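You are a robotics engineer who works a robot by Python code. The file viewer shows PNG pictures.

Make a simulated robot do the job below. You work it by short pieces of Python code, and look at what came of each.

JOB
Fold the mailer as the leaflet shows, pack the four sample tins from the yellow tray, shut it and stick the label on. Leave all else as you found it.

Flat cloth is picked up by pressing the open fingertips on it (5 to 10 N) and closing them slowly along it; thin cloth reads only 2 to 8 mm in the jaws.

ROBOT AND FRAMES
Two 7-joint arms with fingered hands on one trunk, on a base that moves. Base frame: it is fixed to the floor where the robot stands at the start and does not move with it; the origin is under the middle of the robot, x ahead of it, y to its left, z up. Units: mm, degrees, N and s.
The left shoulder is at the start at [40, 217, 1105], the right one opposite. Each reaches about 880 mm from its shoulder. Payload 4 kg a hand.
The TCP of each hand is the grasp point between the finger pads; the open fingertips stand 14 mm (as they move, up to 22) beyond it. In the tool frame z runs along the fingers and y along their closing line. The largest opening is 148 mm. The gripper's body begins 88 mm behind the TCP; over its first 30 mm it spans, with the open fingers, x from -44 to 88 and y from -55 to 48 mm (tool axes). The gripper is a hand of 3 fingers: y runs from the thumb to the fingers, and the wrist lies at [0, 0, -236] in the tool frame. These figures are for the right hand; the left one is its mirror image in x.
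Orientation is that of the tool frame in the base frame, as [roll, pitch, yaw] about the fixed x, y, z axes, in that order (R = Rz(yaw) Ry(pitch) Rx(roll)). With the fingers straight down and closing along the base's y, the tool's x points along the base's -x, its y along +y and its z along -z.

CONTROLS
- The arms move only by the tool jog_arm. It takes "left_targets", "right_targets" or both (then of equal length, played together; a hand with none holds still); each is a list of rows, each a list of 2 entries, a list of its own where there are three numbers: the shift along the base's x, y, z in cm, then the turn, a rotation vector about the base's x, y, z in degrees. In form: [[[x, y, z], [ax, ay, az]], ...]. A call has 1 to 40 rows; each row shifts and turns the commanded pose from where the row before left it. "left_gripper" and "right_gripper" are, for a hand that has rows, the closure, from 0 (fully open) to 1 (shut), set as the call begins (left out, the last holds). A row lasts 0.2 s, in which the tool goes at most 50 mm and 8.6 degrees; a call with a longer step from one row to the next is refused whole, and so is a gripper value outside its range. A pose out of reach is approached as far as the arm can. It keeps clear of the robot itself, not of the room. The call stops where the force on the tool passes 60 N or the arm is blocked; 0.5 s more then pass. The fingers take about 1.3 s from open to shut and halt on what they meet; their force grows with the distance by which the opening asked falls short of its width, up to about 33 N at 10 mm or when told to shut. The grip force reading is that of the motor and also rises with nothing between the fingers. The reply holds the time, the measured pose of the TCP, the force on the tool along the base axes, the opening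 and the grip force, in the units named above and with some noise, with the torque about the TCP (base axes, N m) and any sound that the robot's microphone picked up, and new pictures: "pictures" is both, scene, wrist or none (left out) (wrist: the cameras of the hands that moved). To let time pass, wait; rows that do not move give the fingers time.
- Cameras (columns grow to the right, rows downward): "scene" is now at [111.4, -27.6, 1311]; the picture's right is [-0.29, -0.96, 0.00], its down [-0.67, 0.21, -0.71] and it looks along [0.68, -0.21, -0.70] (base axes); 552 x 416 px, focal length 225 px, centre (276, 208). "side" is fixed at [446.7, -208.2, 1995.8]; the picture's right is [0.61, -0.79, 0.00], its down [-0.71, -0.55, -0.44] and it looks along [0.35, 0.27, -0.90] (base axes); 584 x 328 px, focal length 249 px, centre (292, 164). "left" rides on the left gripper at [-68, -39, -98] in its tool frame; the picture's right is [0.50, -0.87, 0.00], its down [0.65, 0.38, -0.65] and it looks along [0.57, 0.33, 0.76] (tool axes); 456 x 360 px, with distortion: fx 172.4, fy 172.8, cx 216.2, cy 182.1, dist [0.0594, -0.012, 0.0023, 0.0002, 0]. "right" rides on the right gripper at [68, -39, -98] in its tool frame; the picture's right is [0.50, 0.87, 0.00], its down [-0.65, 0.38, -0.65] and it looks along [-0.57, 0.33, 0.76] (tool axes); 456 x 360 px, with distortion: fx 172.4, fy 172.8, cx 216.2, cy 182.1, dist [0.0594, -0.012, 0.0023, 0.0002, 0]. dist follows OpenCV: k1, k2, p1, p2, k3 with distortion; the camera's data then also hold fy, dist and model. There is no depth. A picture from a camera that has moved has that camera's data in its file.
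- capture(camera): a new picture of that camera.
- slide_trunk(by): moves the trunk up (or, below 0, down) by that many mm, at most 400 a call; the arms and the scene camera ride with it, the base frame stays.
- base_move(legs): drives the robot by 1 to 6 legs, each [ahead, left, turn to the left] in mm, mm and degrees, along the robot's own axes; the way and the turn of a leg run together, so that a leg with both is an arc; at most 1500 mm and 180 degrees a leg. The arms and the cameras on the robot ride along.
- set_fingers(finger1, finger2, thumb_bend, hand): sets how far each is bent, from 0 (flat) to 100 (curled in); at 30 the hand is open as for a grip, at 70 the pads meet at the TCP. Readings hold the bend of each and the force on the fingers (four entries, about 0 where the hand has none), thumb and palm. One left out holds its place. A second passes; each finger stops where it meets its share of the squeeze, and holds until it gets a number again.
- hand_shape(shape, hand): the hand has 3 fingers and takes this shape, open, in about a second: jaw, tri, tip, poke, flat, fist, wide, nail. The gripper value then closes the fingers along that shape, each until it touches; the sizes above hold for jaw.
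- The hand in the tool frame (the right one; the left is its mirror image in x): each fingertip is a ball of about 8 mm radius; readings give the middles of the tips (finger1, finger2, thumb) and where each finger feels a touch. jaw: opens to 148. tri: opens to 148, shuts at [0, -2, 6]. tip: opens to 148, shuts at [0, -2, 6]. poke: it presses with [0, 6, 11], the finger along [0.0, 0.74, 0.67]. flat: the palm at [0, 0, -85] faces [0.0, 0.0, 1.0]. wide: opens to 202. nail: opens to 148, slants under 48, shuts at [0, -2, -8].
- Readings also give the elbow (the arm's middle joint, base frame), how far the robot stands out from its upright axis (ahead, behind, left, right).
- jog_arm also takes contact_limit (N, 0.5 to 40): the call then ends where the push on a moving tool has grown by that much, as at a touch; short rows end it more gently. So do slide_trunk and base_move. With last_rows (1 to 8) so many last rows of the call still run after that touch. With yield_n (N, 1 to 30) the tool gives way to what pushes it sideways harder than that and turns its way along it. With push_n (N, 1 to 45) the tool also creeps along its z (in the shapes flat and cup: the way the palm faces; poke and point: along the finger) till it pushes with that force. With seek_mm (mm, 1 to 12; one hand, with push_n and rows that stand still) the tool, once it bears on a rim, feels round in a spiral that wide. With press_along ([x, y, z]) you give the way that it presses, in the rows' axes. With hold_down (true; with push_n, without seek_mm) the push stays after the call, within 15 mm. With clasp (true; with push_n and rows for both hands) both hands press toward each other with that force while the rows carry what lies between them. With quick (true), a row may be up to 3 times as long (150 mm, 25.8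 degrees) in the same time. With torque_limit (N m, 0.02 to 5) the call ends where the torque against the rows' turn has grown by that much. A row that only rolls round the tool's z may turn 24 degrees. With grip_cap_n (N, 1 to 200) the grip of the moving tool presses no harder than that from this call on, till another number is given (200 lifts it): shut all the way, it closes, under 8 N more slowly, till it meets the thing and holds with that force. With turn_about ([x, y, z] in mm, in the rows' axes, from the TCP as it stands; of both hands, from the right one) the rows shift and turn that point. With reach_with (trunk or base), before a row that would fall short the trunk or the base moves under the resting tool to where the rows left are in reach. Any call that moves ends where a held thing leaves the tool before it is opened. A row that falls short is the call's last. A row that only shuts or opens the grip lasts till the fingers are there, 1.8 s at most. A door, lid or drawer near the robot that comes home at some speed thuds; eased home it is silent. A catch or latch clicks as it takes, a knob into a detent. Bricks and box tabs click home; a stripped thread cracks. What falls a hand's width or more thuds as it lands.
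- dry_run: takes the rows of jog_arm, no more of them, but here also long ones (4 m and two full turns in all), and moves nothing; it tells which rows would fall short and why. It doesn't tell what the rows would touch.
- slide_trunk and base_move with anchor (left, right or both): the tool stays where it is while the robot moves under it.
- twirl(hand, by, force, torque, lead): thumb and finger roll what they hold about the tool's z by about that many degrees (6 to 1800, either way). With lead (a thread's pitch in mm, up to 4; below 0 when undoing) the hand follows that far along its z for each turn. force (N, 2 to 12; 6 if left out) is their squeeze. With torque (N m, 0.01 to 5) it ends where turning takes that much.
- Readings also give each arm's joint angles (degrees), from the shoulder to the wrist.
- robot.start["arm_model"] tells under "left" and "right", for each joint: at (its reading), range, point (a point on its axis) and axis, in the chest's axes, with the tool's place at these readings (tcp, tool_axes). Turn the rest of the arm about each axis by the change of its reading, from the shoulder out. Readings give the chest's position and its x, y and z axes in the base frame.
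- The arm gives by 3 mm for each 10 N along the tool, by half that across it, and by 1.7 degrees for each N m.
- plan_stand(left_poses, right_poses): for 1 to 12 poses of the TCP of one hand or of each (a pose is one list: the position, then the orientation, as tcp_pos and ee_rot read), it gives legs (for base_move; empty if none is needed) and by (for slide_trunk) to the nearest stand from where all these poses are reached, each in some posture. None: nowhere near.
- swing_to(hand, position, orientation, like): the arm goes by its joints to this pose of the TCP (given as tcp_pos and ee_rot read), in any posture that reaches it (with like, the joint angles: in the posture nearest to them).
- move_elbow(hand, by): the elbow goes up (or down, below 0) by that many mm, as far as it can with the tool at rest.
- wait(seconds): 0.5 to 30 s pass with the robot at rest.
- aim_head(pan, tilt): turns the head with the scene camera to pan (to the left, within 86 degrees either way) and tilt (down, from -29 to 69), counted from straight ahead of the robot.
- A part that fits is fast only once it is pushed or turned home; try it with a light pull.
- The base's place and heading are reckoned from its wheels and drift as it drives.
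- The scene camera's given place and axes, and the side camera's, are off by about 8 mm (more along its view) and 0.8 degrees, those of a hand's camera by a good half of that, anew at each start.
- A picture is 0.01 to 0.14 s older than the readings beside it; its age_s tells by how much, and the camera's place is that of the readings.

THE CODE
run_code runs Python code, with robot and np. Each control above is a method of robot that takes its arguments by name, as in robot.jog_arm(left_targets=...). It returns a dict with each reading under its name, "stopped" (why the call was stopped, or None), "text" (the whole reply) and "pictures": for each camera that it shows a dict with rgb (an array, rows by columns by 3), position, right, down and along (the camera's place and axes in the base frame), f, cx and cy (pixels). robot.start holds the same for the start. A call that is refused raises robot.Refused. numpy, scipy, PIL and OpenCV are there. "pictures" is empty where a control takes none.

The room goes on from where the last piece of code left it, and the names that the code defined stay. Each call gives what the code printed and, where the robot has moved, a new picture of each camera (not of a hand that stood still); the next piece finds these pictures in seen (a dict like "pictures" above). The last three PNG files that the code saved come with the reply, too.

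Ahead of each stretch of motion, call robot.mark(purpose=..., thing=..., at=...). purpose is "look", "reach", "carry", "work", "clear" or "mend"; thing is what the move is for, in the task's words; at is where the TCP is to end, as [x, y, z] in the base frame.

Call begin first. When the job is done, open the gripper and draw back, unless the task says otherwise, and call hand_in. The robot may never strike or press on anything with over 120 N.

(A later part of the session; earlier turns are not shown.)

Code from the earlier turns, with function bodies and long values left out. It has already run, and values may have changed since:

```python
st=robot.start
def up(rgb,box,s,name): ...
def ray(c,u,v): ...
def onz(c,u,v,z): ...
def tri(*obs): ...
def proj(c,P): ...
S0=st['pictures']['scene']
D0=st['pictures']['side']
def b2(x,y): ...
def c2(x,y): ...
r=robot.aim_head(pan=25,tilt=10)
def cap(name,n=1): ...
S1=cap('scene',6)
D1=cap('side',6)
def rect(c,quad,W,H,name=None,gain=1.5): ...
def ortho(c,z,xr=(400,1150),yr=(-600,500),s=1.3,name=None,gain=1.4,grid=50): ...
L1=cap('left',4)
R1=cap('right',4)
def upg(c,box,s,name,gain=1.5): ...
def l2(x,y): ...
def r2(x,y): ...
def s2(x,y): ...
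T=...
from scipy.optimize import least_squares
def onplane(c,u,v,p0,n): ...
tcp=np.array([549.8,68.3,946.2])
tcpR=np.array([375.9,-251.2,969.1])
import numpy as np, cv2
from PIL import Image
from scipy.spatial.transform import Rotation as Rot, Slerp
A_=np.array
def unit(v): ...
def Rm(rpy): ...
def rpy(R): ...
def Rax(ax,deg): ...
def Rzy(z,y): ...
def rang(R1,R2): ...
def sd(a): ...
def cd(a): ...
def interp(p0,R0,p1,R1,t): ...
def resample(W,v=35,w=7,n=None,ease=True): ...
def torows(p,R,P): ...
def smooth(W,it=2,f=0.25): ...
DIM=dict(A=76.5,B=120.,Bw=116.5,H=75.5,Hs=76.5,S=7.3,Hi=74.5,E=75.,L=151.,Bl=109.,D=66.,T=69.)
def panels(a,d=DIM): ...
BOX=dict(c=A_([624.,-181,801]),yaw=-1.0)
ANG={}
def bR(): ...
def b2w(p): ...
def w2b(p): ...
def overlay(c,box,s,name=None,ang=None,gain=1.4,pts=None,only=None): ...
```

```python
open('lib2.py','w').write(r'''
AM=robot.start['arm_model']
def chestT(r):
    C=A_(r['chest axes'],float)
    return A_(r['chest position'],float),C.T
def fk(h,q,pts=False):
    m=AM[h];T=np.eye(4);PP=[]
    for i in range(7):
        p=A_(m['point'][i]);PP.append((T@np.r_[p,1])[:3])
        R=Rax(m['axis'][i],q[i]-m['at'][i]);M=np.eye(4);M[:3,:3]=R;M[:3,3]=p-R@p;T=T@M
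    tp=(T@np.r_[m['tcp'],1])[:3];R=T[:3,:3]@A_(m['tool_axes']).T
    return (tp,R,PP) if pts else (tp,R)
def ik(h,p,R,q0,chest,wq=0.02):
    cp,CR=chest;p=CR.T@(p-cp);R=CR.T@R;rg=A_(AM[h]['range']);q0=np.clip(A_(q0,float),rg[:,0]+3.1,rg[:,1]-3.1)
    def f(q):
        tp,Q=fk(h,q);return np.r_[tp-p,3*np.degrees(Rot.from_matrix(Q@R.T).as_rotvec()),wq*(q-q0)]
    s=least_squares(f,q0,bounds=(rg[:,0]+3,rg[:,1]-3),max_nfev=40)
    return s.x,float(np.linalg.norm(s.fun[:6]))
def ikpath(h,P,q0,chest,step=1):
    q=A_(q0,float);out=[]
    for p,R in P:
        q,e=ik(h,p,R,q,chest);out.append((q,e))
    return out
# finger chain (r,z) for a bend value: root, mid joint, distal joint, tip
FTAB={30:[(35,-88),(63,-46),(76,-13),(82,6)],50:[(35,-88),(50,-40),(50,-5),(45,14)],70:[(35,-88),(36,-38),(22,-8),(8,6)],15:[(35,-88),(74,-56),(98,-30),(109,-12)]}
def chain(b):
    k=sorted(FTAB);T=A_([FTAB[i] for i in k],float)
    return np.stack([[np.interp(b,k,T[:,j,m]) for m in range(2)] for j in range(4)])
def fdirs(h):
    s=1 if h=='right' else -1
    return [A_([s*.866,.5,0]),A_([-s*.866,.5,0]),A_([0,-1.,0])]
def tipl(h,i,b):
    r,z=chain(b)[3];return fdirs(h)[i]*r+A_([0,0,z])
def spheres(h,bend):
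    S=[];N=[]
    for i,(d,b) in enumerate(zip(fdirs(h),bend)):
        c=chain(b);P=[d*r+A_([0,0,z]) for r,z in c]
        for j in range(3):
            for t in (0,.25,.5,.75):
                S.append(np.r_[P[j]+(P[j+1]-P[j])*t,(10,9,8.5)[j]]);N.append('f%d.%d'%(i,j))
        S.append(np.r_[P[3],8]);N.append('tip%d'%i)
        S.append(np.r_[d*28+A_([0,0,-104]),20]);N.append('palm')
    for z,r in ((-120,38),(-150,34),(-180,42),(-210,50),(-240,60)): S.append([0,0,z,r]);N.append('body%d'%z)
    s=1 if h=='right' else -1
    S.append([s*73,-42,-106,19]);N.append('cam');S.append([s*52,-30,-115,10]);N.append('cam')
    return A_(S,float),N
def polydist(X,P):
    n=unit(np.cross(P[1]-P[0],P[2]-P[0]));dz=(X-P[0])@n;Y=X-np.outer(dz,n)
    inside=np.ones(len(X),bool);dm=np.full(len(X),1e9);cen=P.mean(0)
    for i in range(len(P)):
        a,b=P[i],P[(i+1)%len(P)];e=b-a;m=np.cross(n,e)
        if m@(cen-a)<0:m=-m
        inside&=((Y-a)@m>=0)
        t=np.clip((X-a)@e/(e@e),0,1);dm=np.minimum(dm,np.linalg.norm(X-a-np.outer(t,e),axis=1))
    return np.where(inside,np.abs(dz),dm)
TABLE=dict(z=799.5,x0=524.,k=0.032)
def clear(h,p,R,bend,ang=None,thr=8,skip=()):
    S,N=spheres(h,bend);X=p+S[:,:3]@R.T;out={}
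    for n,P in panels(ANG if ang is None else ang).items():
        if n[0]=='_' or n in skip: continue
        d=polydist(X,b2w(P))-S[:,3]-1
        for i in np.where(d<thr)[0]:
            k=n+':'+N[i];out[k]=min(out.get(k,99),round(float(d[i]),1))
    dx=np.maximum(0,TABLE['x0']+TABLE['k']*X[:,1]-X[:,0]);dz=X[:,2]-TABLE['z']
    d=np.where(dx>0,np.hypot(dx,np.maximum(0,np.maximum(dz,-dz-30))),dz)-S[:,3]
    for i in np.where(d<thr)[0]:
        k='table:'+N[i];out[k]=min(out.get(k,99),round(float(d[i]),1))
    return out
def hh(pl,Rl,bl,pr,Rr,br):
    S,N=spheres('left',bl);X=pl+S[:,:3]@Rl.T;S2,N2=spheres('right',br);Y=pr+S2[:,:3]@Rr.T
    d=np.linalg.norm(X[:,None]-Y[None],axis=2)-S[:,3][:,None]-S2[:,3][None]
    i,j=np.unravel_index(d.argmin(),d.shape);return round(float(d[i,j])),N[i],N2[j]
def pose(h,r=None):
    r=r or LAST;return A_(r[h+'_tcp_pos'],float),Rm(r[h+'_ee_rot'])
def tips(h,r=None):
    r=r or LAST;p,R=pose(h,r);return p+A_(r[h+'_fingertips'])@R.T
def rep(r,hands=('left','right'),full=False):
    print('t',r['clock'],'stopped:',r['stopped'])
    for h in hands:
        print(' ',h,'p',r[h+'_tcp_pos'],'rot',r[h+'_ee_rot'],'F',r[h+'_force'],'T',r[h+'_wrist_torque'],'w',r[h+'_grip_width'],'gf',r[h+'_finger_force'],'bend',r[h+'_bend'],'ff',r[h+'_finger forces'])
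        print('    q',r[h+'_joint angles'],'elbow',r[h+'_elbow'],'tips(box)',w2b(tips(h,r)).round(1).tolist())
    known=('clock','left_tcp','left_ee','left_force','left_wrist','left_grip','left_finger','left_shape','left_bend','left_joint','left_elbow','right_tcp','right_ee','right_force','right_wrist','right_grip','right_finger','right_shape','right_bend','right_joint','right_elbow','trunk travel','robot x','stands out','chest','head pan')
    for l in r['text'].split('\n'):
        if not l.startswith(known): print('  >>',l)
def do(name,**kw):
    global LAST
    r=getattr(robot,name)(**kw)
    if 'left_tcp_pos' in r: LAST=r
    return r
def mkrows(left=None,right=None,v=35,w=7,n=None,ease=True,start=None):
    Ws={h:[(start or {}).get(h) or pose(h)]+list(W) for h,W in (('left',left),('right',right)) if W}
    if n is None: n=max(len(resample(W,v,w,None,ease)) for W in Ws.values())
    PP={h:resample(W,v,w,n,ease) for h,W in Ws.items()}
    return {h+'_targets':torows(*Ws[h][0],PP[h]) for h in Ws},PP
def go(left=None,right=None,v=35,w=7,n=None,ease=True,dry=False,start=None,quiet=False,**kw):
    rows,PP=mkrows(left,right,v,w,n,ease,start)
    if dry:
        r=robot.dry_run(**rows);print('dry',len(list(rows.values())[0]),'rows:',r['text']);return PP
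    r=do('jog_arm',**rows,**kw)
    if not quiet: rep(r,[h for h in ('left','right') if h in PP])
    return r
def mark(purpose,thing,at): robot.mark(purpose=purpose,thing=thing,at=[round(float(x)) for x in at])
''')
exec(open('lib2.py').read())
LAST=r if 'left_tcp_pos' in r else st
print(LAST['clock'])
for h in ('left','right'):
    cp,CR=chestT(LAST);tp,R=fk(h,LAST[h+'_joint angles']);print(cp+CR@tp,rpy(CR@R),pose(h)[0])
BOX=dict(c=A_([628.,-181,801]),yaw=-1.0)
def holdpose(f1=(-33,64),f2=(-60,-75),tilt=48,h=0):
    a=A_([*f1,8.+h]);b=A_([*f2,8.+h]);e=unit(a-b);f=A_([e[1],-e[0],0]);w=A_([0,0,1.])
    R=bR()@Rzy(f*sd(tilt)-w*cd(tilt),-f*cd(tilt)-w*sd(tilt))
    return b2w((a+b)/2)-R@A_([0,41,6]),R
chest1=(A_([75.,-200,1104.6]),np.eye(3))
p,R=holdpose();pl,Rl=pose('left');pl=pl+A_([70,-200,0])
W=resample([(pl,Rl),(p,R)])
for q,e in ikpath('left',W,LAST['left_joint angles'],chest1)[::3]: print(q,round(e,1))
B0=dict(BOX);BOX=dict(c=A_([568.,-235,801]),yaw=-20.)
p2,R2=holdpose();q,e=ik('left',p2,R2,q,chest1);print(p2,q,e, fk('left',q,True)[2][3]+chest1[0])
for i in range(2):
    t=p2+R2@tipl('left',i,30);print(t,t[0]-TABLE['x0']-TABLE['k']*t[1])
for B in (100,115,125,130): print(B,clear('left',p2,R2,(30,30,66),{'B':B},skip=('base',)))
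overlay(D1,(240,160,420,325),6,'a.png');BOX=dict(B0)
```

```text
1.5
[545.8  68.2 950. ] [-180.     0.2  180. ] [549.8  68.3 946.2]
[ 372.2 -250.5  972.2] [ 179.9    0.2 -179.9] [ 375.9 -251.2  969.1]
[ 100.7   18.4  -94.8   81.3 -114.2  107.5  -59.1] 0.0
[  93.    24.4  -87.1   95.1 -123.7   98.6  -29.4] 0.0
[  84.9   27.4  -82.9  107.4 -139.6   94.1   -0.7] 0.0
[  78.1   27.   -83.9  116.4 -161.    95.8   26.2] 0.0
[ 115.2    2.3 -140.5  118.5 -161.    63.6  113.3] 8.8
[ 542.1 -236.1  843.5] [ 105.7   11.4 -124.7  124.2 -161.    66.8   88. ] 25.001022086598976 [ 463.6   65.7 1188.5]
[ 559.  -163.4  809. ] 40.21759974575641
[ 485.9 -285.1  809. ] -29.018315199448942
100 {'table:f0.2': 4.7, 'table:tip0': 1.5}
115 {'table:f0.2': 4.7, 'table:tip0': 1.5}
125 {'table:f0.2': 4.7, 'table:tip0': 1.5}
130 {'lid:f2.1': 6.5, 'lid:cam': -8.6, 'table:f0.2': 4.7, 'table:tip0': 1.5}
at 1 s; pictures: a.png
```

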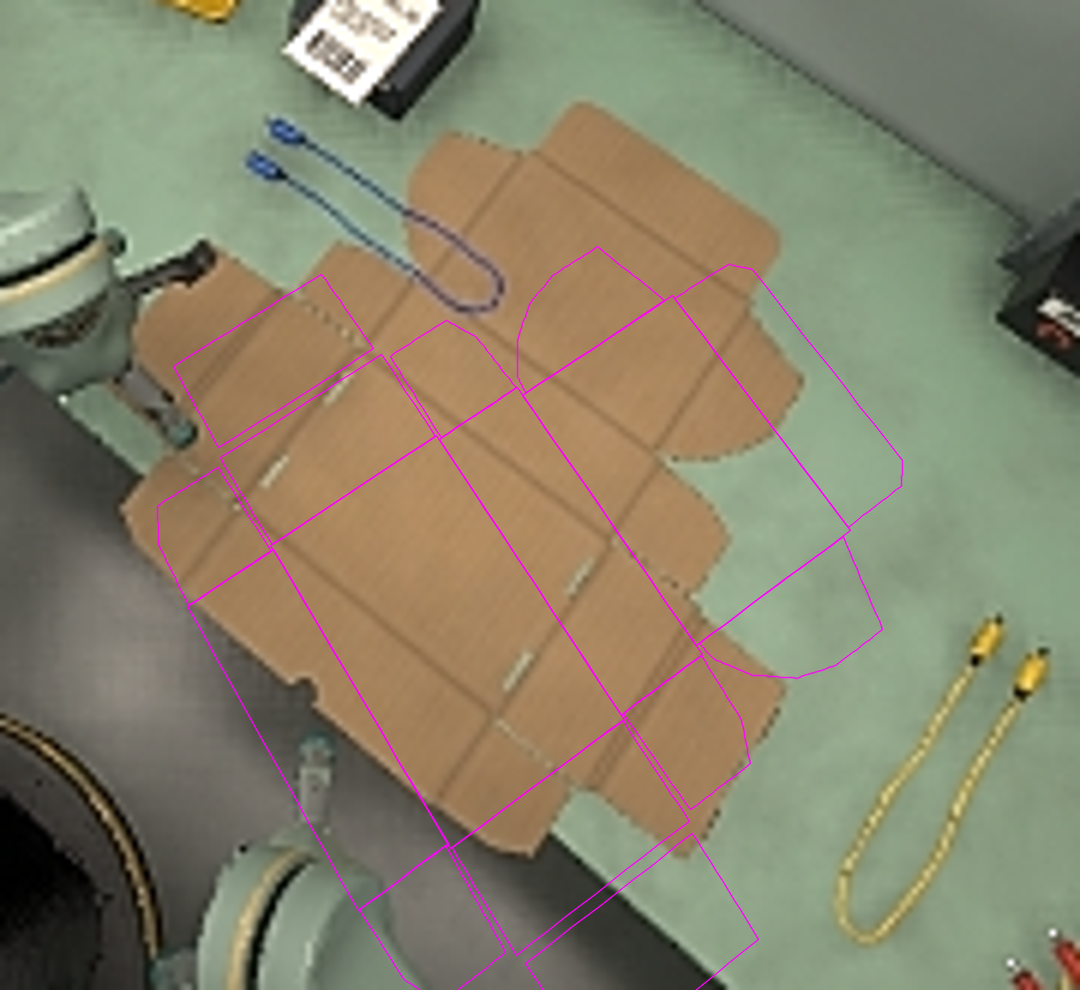

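```python
open('lib3.py','w').write(r'''
def rod(k,a):
    K=A_([[0,-k[2],k[1]],[k[2],0,-k[0]],[-k[1],k[0],0]]);return np.eye(3)+np.sin(a)*K+(1-np.cos(a))*K@K
def crs(a,b): return A_([a[1]*b[2]-a[2]*b[1],a[2]*b[0]-a[0]*b[2],a[0]*b[1]-a[1]*b[0]])
def sp1(k,p,q):
    p=p-k*(k@p);q=q-k*(k@q);return np.arctan2(k@crs(p,q),p@q)
def sp4(h,k,p,d):
    # h.(Rot(k,a)p)=d
    c=(h@k)*(k@p);a=h@p-c;b=h@crs(k,p);r=np.hypot(a,b);x=(d-c)/max(r,1e-9)
    if abs(x)>1: return []
    t=np.arctan2(b,a);e=np.arccos(x);return [t+e,t-e]
def dec3(k1,k2,k3,R):
    out=[]
    for b in sp4(k1,k2,k3,k1@R@k3):
        R2=rod(k2,b);a=sp1(k1,R2@k3,R@k3);M=(rod(k1,a)@R2).T@R;v=crs(k3,k2);out.append((a,b,sp1(k3,v,M@v)))
    return out
def wrap(q): return (q+180)%360-180
_G={}
for h in ('left','right'):
    m=AM[h];_G[h]=dict(k=[unit(a) for a in m['axis']],S=A_(m['point'][1]),E=A_(m['point'][3]),W=A_(m['point'][5]),T=A_(m['tcp']),R=Rot.from_matrix(A_(m['tool_axes']).T).as_matrix(),at=A_(m['at']),rg=A_(m['range']))
def aik(h,p,R,chest,sw):
    """sw: elbow swivel, 0 = elbow level and outward, + up. gives list of (q,margin,elbow)"""
    g=_G[h];k=g['k'];cp,CR=chest;p=CR.T@(p-cp-A_([4,0,-3.5]));R=CR.T@R;D=R@g['R'].T
    Wt=p+D@(g['W']-g['T'])-g['S'];L=np.linalg.norm(Wt);a=g['E']-g['S'];b=g['W']-g['E'];out=[]
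    for t4 in sp4(a,k[3],b,(L*L-a@a-b@b)/2):
        q4=wrap(g['at'][3]+np.degrees(t4))
        if q4<2: continue
        R4=rod(k[3],t4);n0=(a+R4@b)/L;e0=a-n0*(a@n0);e0/=np.linalg.norm(e0)
        n=Wt/L;s=1 if h=='left' else -1;o=s*crs(A_([0,0,1.]),n);o/=np.linalg.norm(o);u=s*crs(n,o)
        e=o*cd(sw)+u*sd(sw);Rs=np.stack([n,e,crs(n,e)],1)@np.stack([n0,e0,crs(n0,e0)],1).T
        for s3 in dec3(k[0],k[1],k[2],Rs):
            qs=wrap(g['at'][:3]+np.degrees(s3))
            if not -30<qs[1]<90: continue
            for w3 in dec3(k[4],k[5],k[6],(Rs@R4).T@D):
                q=np.r_[qs,q4,wrap(g['at'][4:]+np.degrees(w3))]
                out.append((q,float(np.minimum(q-g['rg'][:,0],g['rg'][:,1]-q).min()),cp+CR@(g['S']+Rs@a)))
    return out
def swrange(h,p,R,chest,mg=4,sws=range(-90,61,10)):
    o={1:'',-1:''};ex={}
    for sw in sws:
        c={1:'.',-1:'.'}
        for q,m,e in aik(h,p,R,chest,sw):
            b=1 if q[5]>0 else -1
            if m>mg: c[b]='#';ex.setdefault(b,[]).append(q)
            else:
                rg=_G[h]['rg'];c[b]=str(int(np.minimum(q-rg[:,0],rg[:,1]-q).argmin())+1)
        for b in c:o[b]+=c[b]
    return '+ '+o[1]+'  - '+o[-1]+' '+' '.join(str(ex[b][len(ex[b])//2].round().astype(int).tolist()) for b in (1,-1) if b in ex)
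''')
exec(open('lib3.py').read())
ch=chestT(LAST)
for h in ('left','right'):
    print(h,swrange(h,*pose(h),ch),LAST[h+'_joint angles'])
print('swivel -90..60')
for h,P in (('left',A_([560,-150,830.])),('right',A_([540,-350,830.]))):
  for tilt in (0,30,55,75):
    for az in ((0,) if tilt==0 else (-120,-90,-60,-30,0,30,60,90,120)):
        z=A_([cd(az)*sd(tilt),sd(az)*sd(tilt),-cd(tilt)]);y=A_([cd(az)*cd(tilt),sd(az)*cd(tilt),sd(tilt)])
        if (h=='left' and az>60) or (h=='right' and az<-60): continue
        print(h,tilt,az,swrange(h,P,Rzy(z,y),chest1))
```

```text
left + ......5########3  - ......6###777##5 [109, 17, -108, 80, -100, 99, -61] [98, 18, -87, 80, 136, -118, -167] [102.5, 18.0, -95.9, 80.7, -113.3, 109.3, -63.1]
right + .......######333  - .......5#####333 [123, 55, -110, 127, -103, 102, 127] [123, 55, -110, 127, 141, -102, 10] [91.4, 54.5, -69.5, 127.3, -126.6, 135.3, 114.3]
swivel -90..60
left 0 0 + .....65########3  - .....6#########3 [100, 17, -111, 96, -107, 84, -128] [93, 19, -102, 96, 121, -95, 105]
left 30 -120 + ...5##########33  - ...6#########555 [83, 29, -91, 86, -93, 86, 87] [76, 29, -80, 86, 134, -95, -37]
left 30 -90 + ..55##########33  - ..############35 [82, 36, -91, 103, -103, 69, 133] [74, 36, -79, 103, 113, -79, -5]
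left 30 -60 + ..555###777###33  - ..############33 [99, 34, -116, 116, -120, 47, -162] [72, 37, -80, 116, 91, -79, 41]
left 30 -30 + ..6#5555#######3  - ..6############3 [99, 28, -116, 123, -146, 68, -120] [82, 32, -94, 123, 78, -87, 92]
left 30 0 + .....7#555#####3  - .....6#########3 [105, 15, -122, 121, -146, 82, -86] [90, 21, -105, 121, 85, -102, 138]
left 30 30 + .......655######  - .......67777#### [110, 2, -127, 112, -130, 85, -63] [115, -2, -134, 112, 98, -74, 165]
left 30 60 + ........65######  - ........6###7777 [108, -3, -126, 97, -117, 95, -54] [90, 5, -103, 97, 122, -131, -161]
left 55 -120 + ..5###########33  - ..#######5555533 [70, 30, -79, 71, -80, 95, 64] [55, 23, -46, 71, 146, -119, -38]
left 55 -90 + 55############33  - ############5#33 [63, 44, -75, 99, -84, 56, 112] [47, 37, -50, 99, 119, -76, -27]
left 55 -60 + 55#####77##55#33  - ##############33 [39, 41, -49, 121, -140, 64, 164] [47, 45, -61, 121, 71, -54, 22]
left 55 -30 + ##55755555555#33  - ##############33 [14, 5, -20, 134, 159, 109, 146] [50, 38, -73, 134, 40, -87, 84]
left 55 0 + ##7777######5555  - ###########77773 [66, 21, -95, 131, 136, 139, -136] [41, 18, -68, 131, 48, -141, 121]
left 55 30 + 7#6.......6555#2  - ##6.......6####2 [107, -14, -136, 114, -150, 108, -51] [96, -4, -124, 114, 104, -132, -158]
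left 55 60 + 6..........5##22  - 6..........###22 [99, -15, -129, 89, -141, 126, -63] [94, -12, -122, 89, 131, -140, -145]
left 75 -120 + .5#############3  - .6##5555555####3 [64, 26, -78, 55, -68, 107, 44] [81, 23, -122, 55, -148, -99, -92]
left 75 -90 + ##############33  - #########555##33 [45, 41, -59, 91, -67, 59, 86] [34, 33, -36, 91, 133, -76, -47]
left 75 -60 + ########75####33  - ##############33 [25, 42, -43, 117, -121, 33, 153] [33, 47, -56, 117, 68, -23, -3]
left 75 -30 + 55555########333  - #############333 [58, 42, -100, 131, 133, 75, -111] [27, 38, -62, 131, 3, -62, 74]
left 75 0 + 7#############33  - ##########7###33 [50, 22, -95, 128, 102, 135, -144] [42, 22, -85, 128, 13, -126, 123]
left 75 30 + ##77.........552  - ####.........#22 [16, -7, -54, 108, 72, 121, -164] [22, -4, -60, 108, -12, -134, 111]
left 75 60 + 27...........52.  - 26...........22. 
right 0 0 + ......5#######33  - ......########33 [94, 35, -103, 108, -118, 94, -136] [94, 35, -103, 108, 118, -94, 101]
right 30 -60 + .........5#####3  - .........###7777 [104, 15, -122, 114, -133, 104, -55] [90, 21, -104, 114, 119, -131, -160]
right 30 -30 + .......6555####3  - .......677777773 [112, 17, -133, 126, -140, 85, -61]
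right 30 0 + .....755555###33  - .....#########33 [107, 32, -128, 133, -154, 80, -89] [80, 40, -93, 133, 83, -109, 129]
right 30 30 + ...#5577######33  - ...###########33 [90, 49, -106, 131, -147, 73, -138] [66, 49, -75, 131, 81, -93, 77]
right 30 60 + ..655####7777333  - ..6##########333 [54, 50, -56, 121, -134, 90, 156] [65, 53, -71, 121, 96, -78, 28]
right 30 90 + ...5#########333  - ...##########333 [68, 50, -73, 107, -109, 83, 118] [68, 50, -73, 107, 119, -83, -14]
right 30 120 + ....5#########33  - ....#########553 [81, 43, -89, 93, -94, 91, 78] [73, 42, -76, 93, 137, -101, -41]
right 55 -60 + 6..........55##3  - 6..........6###3 [107, -7, -139, 110, -135, 112, -44] [102, -1, -132, 110, 122, -126, -145]
right 55 -30 + ##6........#5553  - ##6........####3 [16, -1, -37, 130, 78, 145, 161] [96, 11, -128, 130, 99, -140, -150]
right 55 0 + 4447744444444433  - 4444444444444773 
right 55 30 + 555555555555#333  - #############333 [97, 51, -135, 139, 158, 63, -95] [22, 47, -37, 139, 50, -79, 56]
right 55 60 + 55########7#5333  - #############333 [23, 50, -27, 122, -124, 66, 144] [23, 50, -27, 122, 92, -66, 1]
right 55 90 + .5###########333  - .##########55533 [45, 52, -49, 100, -91, 77, 97] [38, 47, -36, 100, 130, -87, -33]
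right 55 120 + ...6##########33  - ...5####55555533 [73, 42, -86, 75, -74, 98, 53] [54, 36, -49, 75, 156, -122, -44]
right 75 -60 + 77...........533  - ##...........633 [20, -8, -45, 101, -12, -153, 127]
right 75 -30 + ###77.........35  - #####.........33 [8, 3, -44, 125, 81, 112, -166] [14, 8, -51, 125, -15, -125, 99]
right 75 0 + 77###########333  - ###########77333 [36, 40, -81, 138, 109, 114, -137] [17, 34, -58, 138, -4, -98, 94]
right 75 30 + ###55555#####333  - #############333 [34, 60, -74, 134, 142, 49, -112] [3, 45, -30, 134, 18, -43, 46]
right 75 60 + ##############33  - ##########577733 [14, 54, -30, 116, -88, 33, 122] [6, 40, -11, 116, 105, -55, -32]
right 75 90 + ##############33  - ########5555##33 [36, 50, -45, 90, -69, 75, 75] [27, 39, -22, 90, 144, -92, -47]
right 75 120 + ...6###########3  - ...55555555####3 [66, 37, -84, 57, -67, 115, 32] [85, 32, -131, 57, -140, -109, -95]
at 1 s; pictures: none, as the robot has not moved
```

```python
mark('reach','mailer',[565,-150,946])
r=do('base_move',legs=[[18,-219,0]]);rep(r);print(r['robot x, y, heading'],r['chest position'],r['chest axes'])
r=do('aim_head',pan=-3,tilt=46)
S2=cap('scene',3);L2=cap('left',3);R2=cap('right',3);D2=cap('side',3)
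overlay(S2,(130,90,430,300),4,'a.png')
overlay(R2,(0,0,456,360),2.5,'b.png',gain=1.2)
overlay(L2,(0,0,456,360),2.5,'c.png');
```

```text
t 4.0 stopped: None
  left p [567.4, -151.7, 947.5] rot [180.0, -0.1, 179.8] F [0.9, 0.6, -0.3] T [-0.02, 0.0, 0.01] w 147.7 gf 0.1 bend [30.0, 30.0, 30.0] ff [0.1, 0.0, 0.0, 0.1, 0.1, 0.0]
    q [102.5, 17.9, -95.9, 80.5, -113.3, 109.4, -63.2] elbow [406.9, 82.1, 1178.5] tips(box) [[9.1, 70.1, 140.6], [-132.7, 68.1, 140.7], [-60.1, -53.6, 140.6]]
  right p [393.5, -468.5, 969.8] rot [180.0, 0.0, 180.0] F [-0.1, 0.1, 0.1] T [0.01, 0.03, 0.02] w 147.8 gf 0.1 bend [30.0, 30.0, 30.0] ff [0.0, 0.0, 0.1, 0.1, 0.1, 0.0]
    q [91.4, 54.5, -69.6, 127.2, -126.6, 135.3, 114.3] elbow [290.6, -719.4, 1122.1] tips(box) [[-301.4, -251.4, 162.4], [-158.5, -249.9, 163.3], [-227.6, -372.9, 162.9]]
[16.4, -219.5, 0.1] [22.3, -218.7, 1103.6] [[1.0, -0.0012, -0.0046], [0.0012, 1.0, 0.0005], [0.0046, -0.0005, 1.0]]
at 5 s; pictures: scene, right, left, side, a.png, b.png, c.png
```

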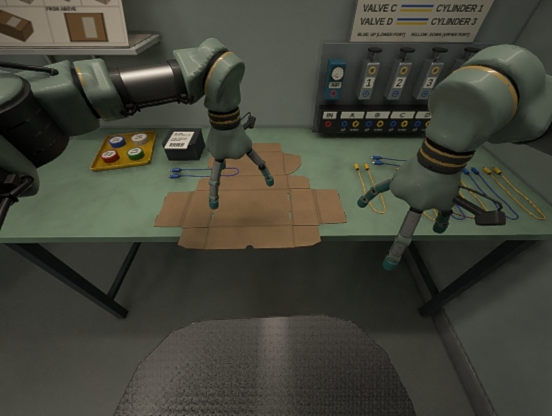

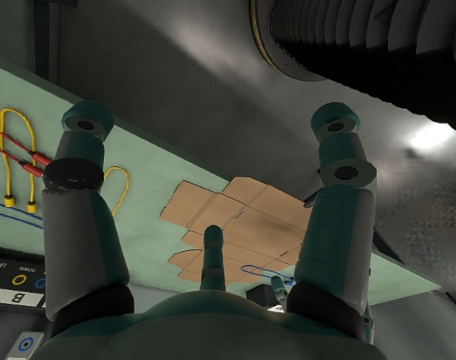

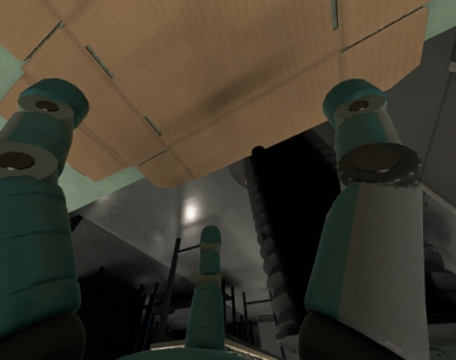

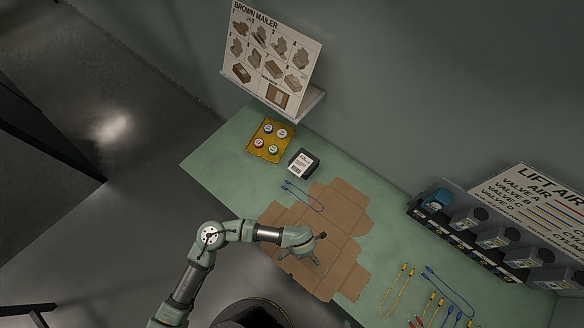

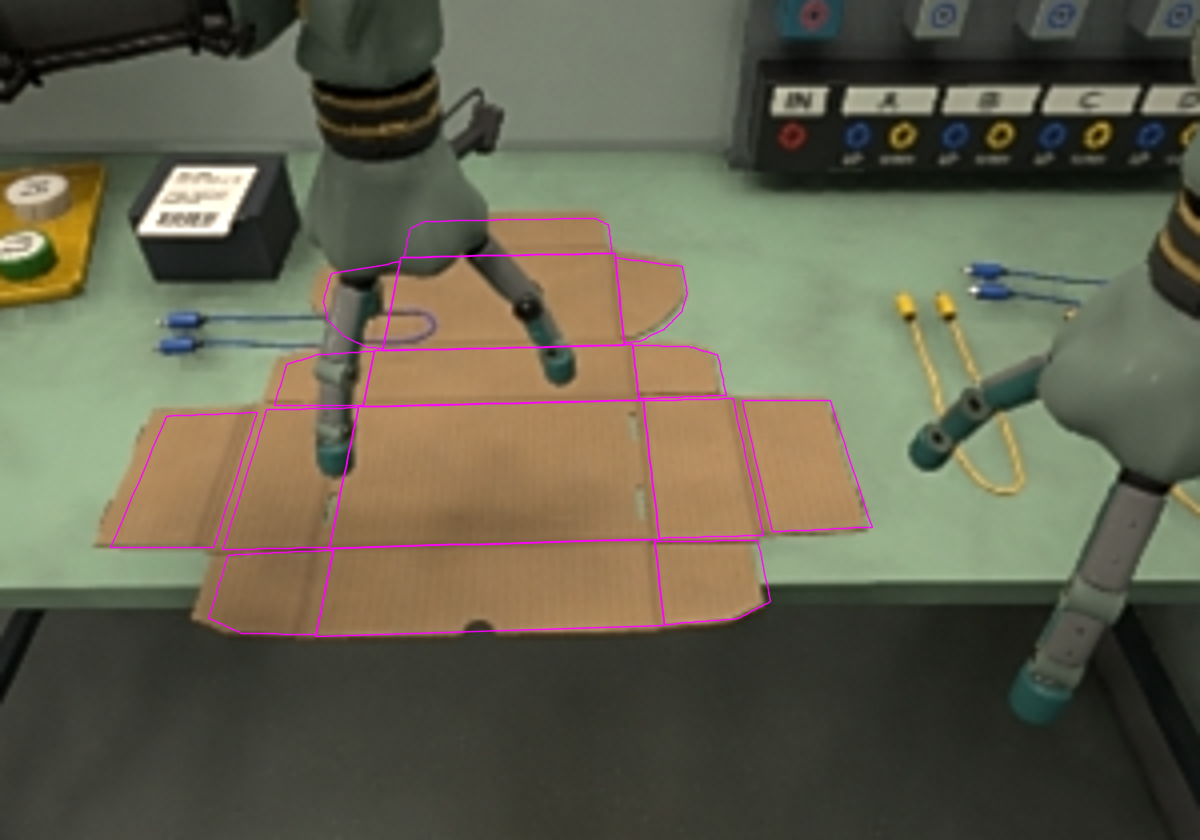

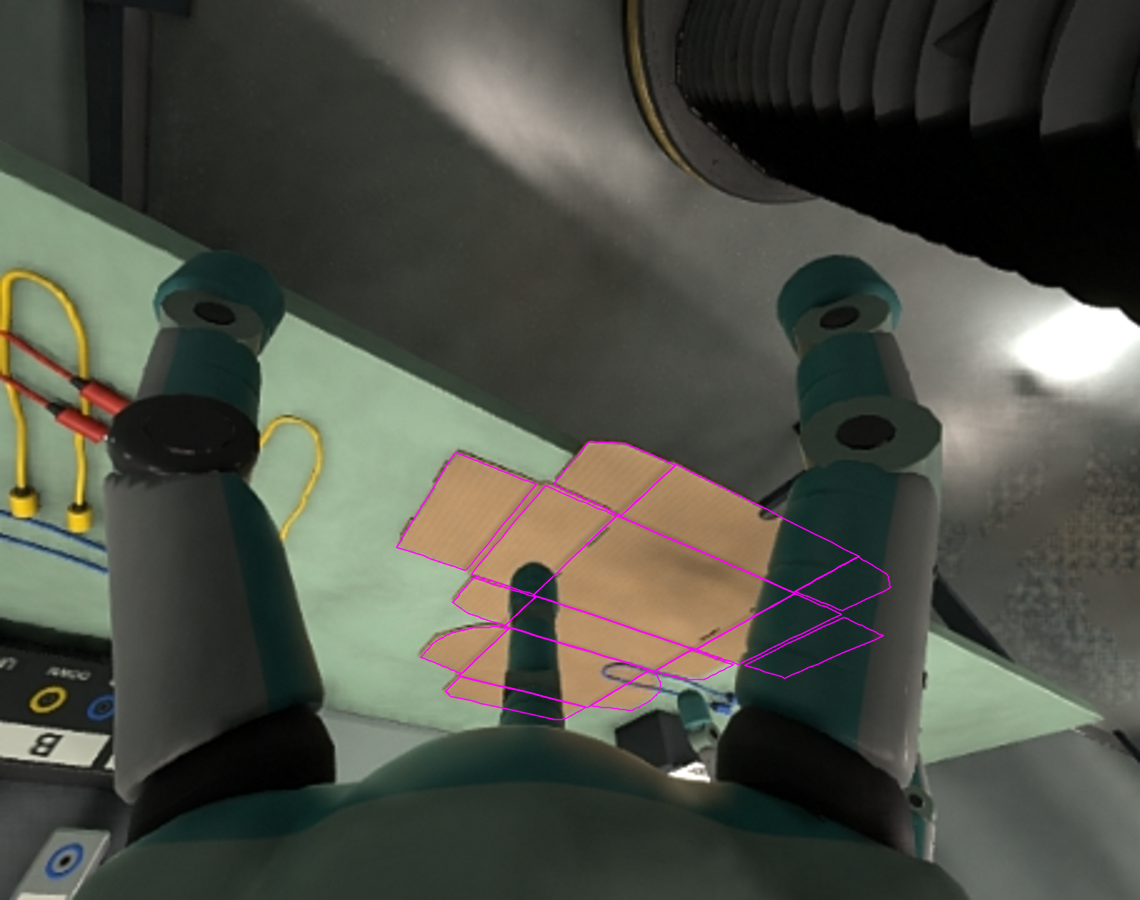

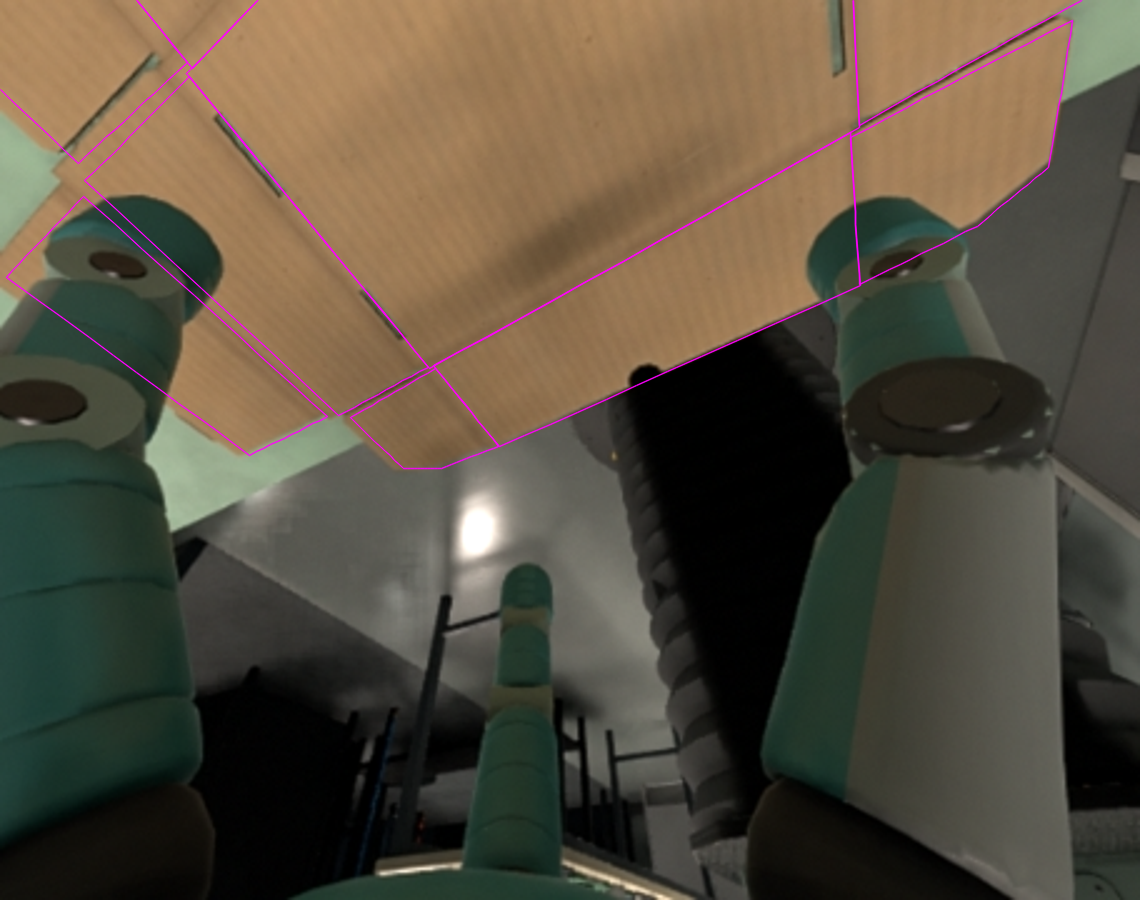

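```python
ch=chestT(LAST)
BOX=dict(c=A_([628.,-178,801]),yaw=-1.0);B0=dict(BOX)
p,R=holdpose();print(swrange('left',p,R,ch))
pu,Ru=holdpose(h=70);print(swrange('left',pu,Ru,ch))
for sw in (-40,-30,-20,-10,0):
    print(sw,[(q.round(),round(m)) for q,m,e in aik('left',pu,Ru,ch,sw)])
BOX=dict(c=A_([568.,-235,801]),yaw=-20.);B1=dict(BOX)
p2,R2_=holdpose();print(swrange('left',p2,R2_,ch))
BOX=dict(B0)
q0=A_(LAST['left_joint angles']);q1=[q for q,m,e in aik('left',pu,Ru,ch,-10) if q[5]<0][0]
for t in np.linspace(0,1,11):
    tp,R_=fk('left',q0+(q1-q0)*t);print(round(t,1),ch[0]+tp,R_[:,2].round(2).tolist())
```

```text
+ ######5555555555  - ###############3 [39, 8, -40, 113, 148, 117, -6] [64, 24, -75, 113, 56, -103, -79]
+ ######555555###3  - ###############3 [51, 11, -45, 115, 151, 129, -4] [71, 23, -71, 115, 68, -111, -76]
-40 [(array([ 57.,  16., -53., 115., 160., 124.,   8.]), 4), (array([  57.,   16.,  -53.,  115.,   66., -124.,  -85.]), 29)]
-30 [(array([ 64.,  20., -62., 115., 168., 118.,  20.]), -4), (array([  64.,   20.,  -62.,  115.,   68., -118.,  -80.]), 29)]
-20 [(array([ 71.,  23., -71., 115., 176., 111.,  32.]), -12), (array([  71.,   23.,  -71.,  115.,   68., -111.,  -76.]), 29)]
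-10 [(array([  79.,   25.,  -81.,  115., -177.,  104.,   43.]), -13), (array([  79.,   25.,  -81.,  115.,   68., -104.,  -72.]), 29)]
0 [(array([  87.,   25.,  -92.,  115., -171.,   96.,   54.]), -7), (array([ 87.,  25., -92., 115.,  68., -96., -68.]), 29)]
+ ###5555555555555  - ###############3 [27, -3, -28, 122, 148, 121, -36] [62, 25, -76, 122, 56, -93, -93]
0.0 [ 563.9 -149.4  951.6] [0.01, -0.0, -1.0]
0.1 [ 540.7 -229.4  948.5] [-0.05, -0.33, -0.94]
0.2 [ 515.  -304.8  975.5] [-0.11, -0.63, -0.77]
0.3 [ 502.2 -361.  1025.9] [-0.11, -0.86, -0.49]
0.4 [ 513.1 -389.8 1081.8] [-0.01, -0.98, -0.2]
0.5 [ 547.3 -390.9 1121. ] [0.19, -0.98, 0.01]
0.6 [ 592.9 -369.5 1127.1] [0.45, -0.89, 0.08]
0.7 [ 631.5 -333.2 1096.5] [0.67, -0.74, -0.01]
0.8 [ 647.5 -288.2 1039.4] [0.8, -0.56, -0.22]
0.9 [ 635.1 -238.4  974.3] [0.81, -0.36, -0.46]
1.0 [ 600.8 -186.9  919.7] [0.73, -0.15, -0.67]
at 5 s; pictures: none, as the robot has not moved
```

```python
def swing(h,p,R,sw=-10,br=-1,like=None):
    if like is None:
        c=[(m,q) for q,m,e in aik(h,p,R,chestT(LAST),sw) if q[5]*br>0];like=max(c,key=lambda x:x[0])[1]
    try:
        r=do('swing_to',hand=h,position=[float(x) for x in p],orientation=[float(x) for x in rpy(R)],like=[float(x) for x in like]);rep(r,[h]);return r
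    except robot.Refused as e: print('REFUSED',e)
mark('reach','mailer',p)
r=swing('left',pu,Ru,-10)
```

```text
t 12.0 stopped: None
  left p [603.9, -187.0, 913.0] rot [-132.1, -0.2, -102.2] F [0.2, -0.9, 0.2] T [0.01, -0.04, -0.01] w 147.7 gf 0.0 bend [30.0, 30.0, 30.0] ff [0.1, 0.1, 0.0, 0.0, 0.1, 0.1]
    q [79.0, 25.3, -82.0, 115.8, 67.7, -103.0, -71.5] elbow [394.8, 128.8, 1045.1] tips(box) [[-32.9, 64.4, 77.5], [-60.4, -74.7, 77.9], [34.2, -20.8, 168.7]]
at 12 s; pictures: scene, left, side
```

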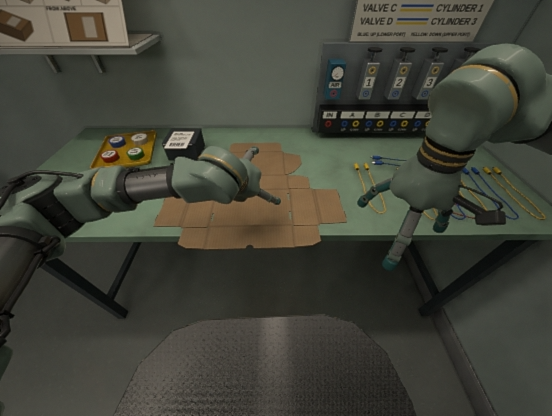

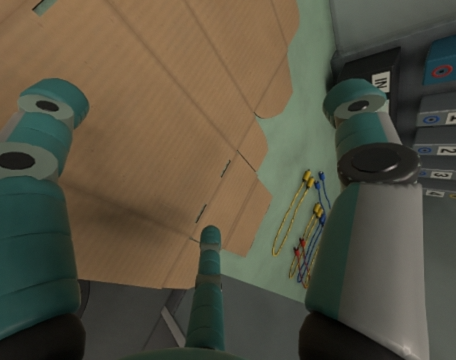

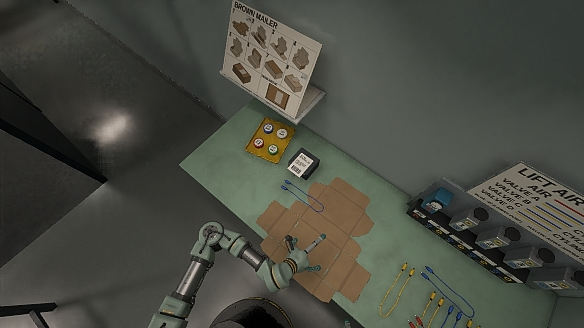

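```python
L3=cap('left',2)
r=do('set_fingers',hand='left',thumb_bend=68);print(r['left_fingertips'],r['left_bend'])
p,R=holdpose(h=12)
r=go(left=[(p,R)],v=25)
p,R=holdpose(h=-10)
r=go(left=[(p,R)],v=2,ease=False,contact_limit=3)
print(tips('left'))
L4=cap('left',2);S4=cap('scene',2)
overlay(L4,(0,0,456,360),2.5,'a.png',gain=1.3)
overlay(S4,(130,90,430,300),4,'b.png',pts=tips('left'));
```

```text
[[-70.8, 40.9, 5.8], [71.0, 40.9, 5.9], [0.1, -11.8, 6.3]] [30.0, 30.0, 68.0]
t 14.5 stopped: None
  left p [603.4, -187.7, 856.1] rot [-132.1, 0.3, -102.1] F [0.5, 0.1, -0.5] T [-0.02, -0.02, 0.01] w 73.7 gf 0.2 bend [30.0, 30.0, 69.0] ff [0.1, 0.0, 0.0, 0.0, 0.0, 0.0]
    q [72.8, 24.9, -84.9, 113.6, 58.3, -98.8, -72.9] elbow [387.2, 121.8, 1002.5] tips(box) [[-33.4, 64.0, 21.2], [-60.7, -75.2, 20.4], [-12.1, -12.7, 59.6]]
  >> left joints allow a turn about the tool's z of: [140.0, -210.0]
t 16.5 stopped: stopped in row 8 (left hand): the force on the tool changed by as much as was asked; the commanded pose now lies on the row's line, as far along as the tool got
  left p [604.3, -187.8, 846.7] rot [-131.9, 0.0, -101.7] F [0.6, -0.9, 2.2] T [-0.03, 0.04, 0.03] w 73.2 gf 1.1 bend [30.0, 30.0, 69.0] ff [0.7, 0.5, 0.0, 0.0, 0.1, 0.1]
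    q [71.6, 25.1, -85.2, 113.2, 56.4, -97.8, -72.8] elbow [384.1, 124.2, 995.1] tips(box) [[-32.8, 63.8, 11.3], [-57.9, -76.3, 12.0], [-11.2, -12.6, 50.3]]
  >> left_touch: [[-75.1, 47.6, 12.4], [74.2, 48.5, 11.8], -]
  >> left joints allow a turn about the tool's z of: [140.0, -200.0]
  >> stopped in row 8 (left hand): the force on the tool changed by as much as was asked; the commanded pose now lies on the row's line, as far along as the tool got
[[ 596.3 -113.6  812.3]
 [ 568.7 -253.3  813. ]
 [ 616.6 -190.4  851.3]]
at 16 s; pictures: scene, left, side, a.png, b.png
```

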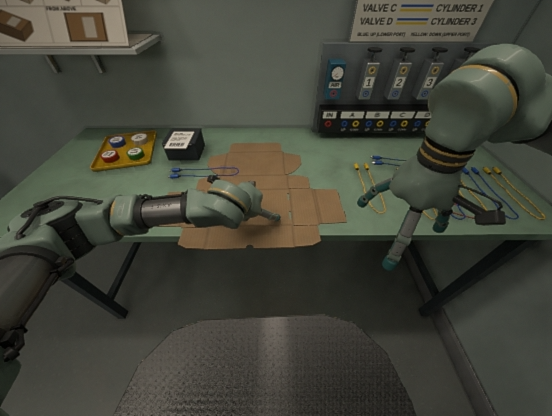

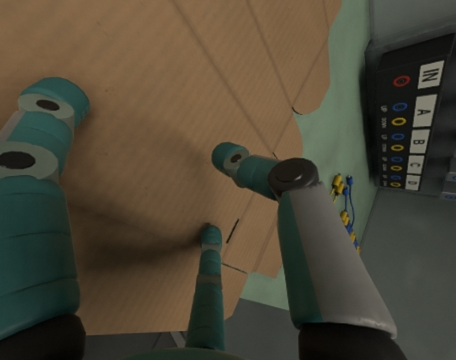

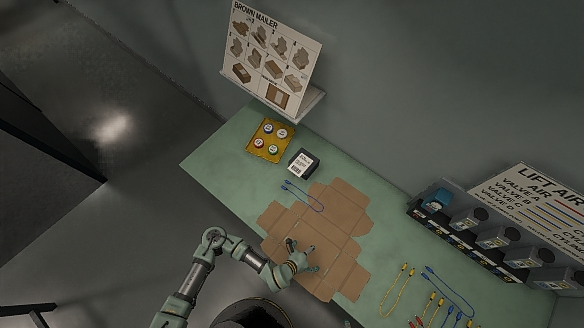

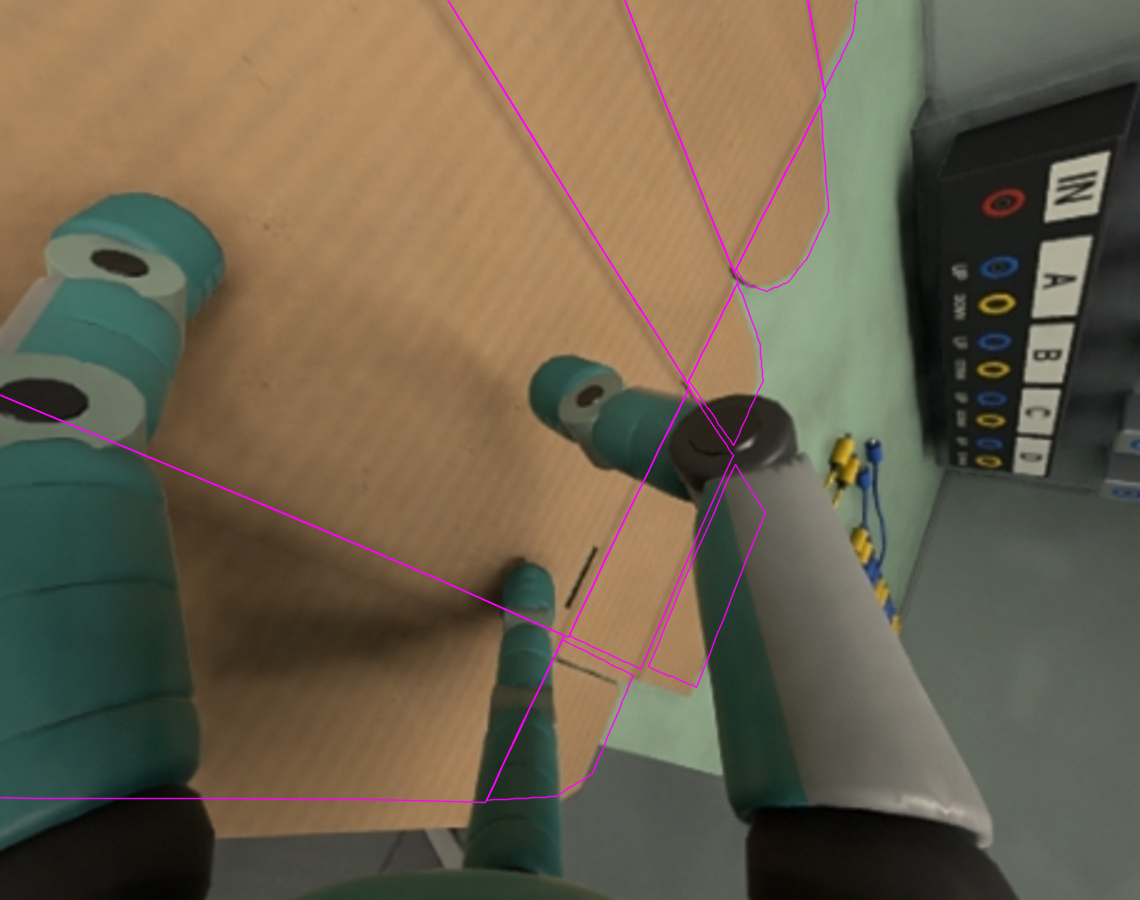

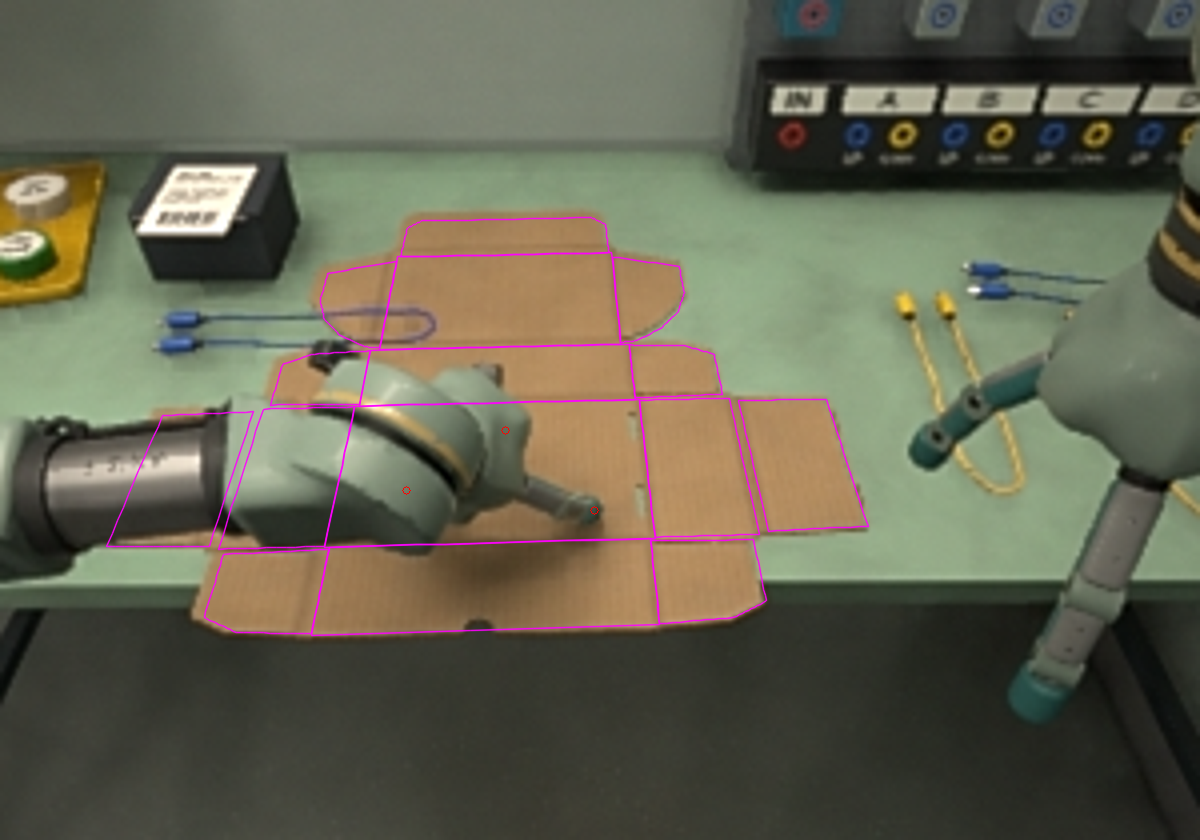

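```python
B0=dict(c=A_([628.,-178,803]),yaw=-1.0);B1=dict(c=A_([567.,-236,803]),yaw=-20.)
BOX=dict(B0);TABLE['z']=801.3
p,R=pose('left');pb=w2b(p);Rb=bR().T@R
def dragpose(t,Ba,Bb):
    c=Ba['c']+(Bb['c']-Ba['c'])*t;Q=Rax([0,0,1],Ba['yaw']+(Bb['yaw']-Ba['yaw'])*t);return c+Q@pb,Q@Rb
mark('work','mailer',dragpose(1,B0,B1)[0])
W=[pose('left')]*3+[dragpose(t,B0,B1) for t in np.linspace(0.05,0.35,6)]
r=do('jog_arm',left_targets=torows(p,R,W),push_n=6,press_along=[0,0,-1]);rep(r,['left'])
BOX=dict(c=B0['c']+(B1['c']-B0['c'])*.35,yaw=-1-19*.35)
D=cap('side',3);S=cap('scene',2)
overlay(D,(240,160,420,325),6,'a.png');overlay(S,(130,90,430,300),4,'b.png');
```

```text
t 18.8 stopped: None
  left p [584.0, -203.7, 845.1] rot [-131.7, 0.1, -108.2] F [2.2, 1.2, 6.0] T [0.15, 0.05, 0.06] w 74.0 gf 2.2 bend [29.0, 31.0, 69.0] ff [2.7, 2.7, 0.0, 0.0, 0.1, 0.1]
    q [71.2, 25.7, -86.1, 116.6, 54.7, -94.3, -76.7] elbow [381.7, 127.9, 996.9] tips(box) [[-42.0, 48.6, 8.9], [-83.4, -86.5, 9.4], [-31.6, -30.3, 46.7]]
  >> left_touch: [[-76.7, 46.2, 12.3], [72.5, 44.9, 12.7], -]
  >> left joints allow a turn about the tool's z of: [140.0, -200.0]
at 19 s; pictures: scene, left, side, a.png, b.png
```

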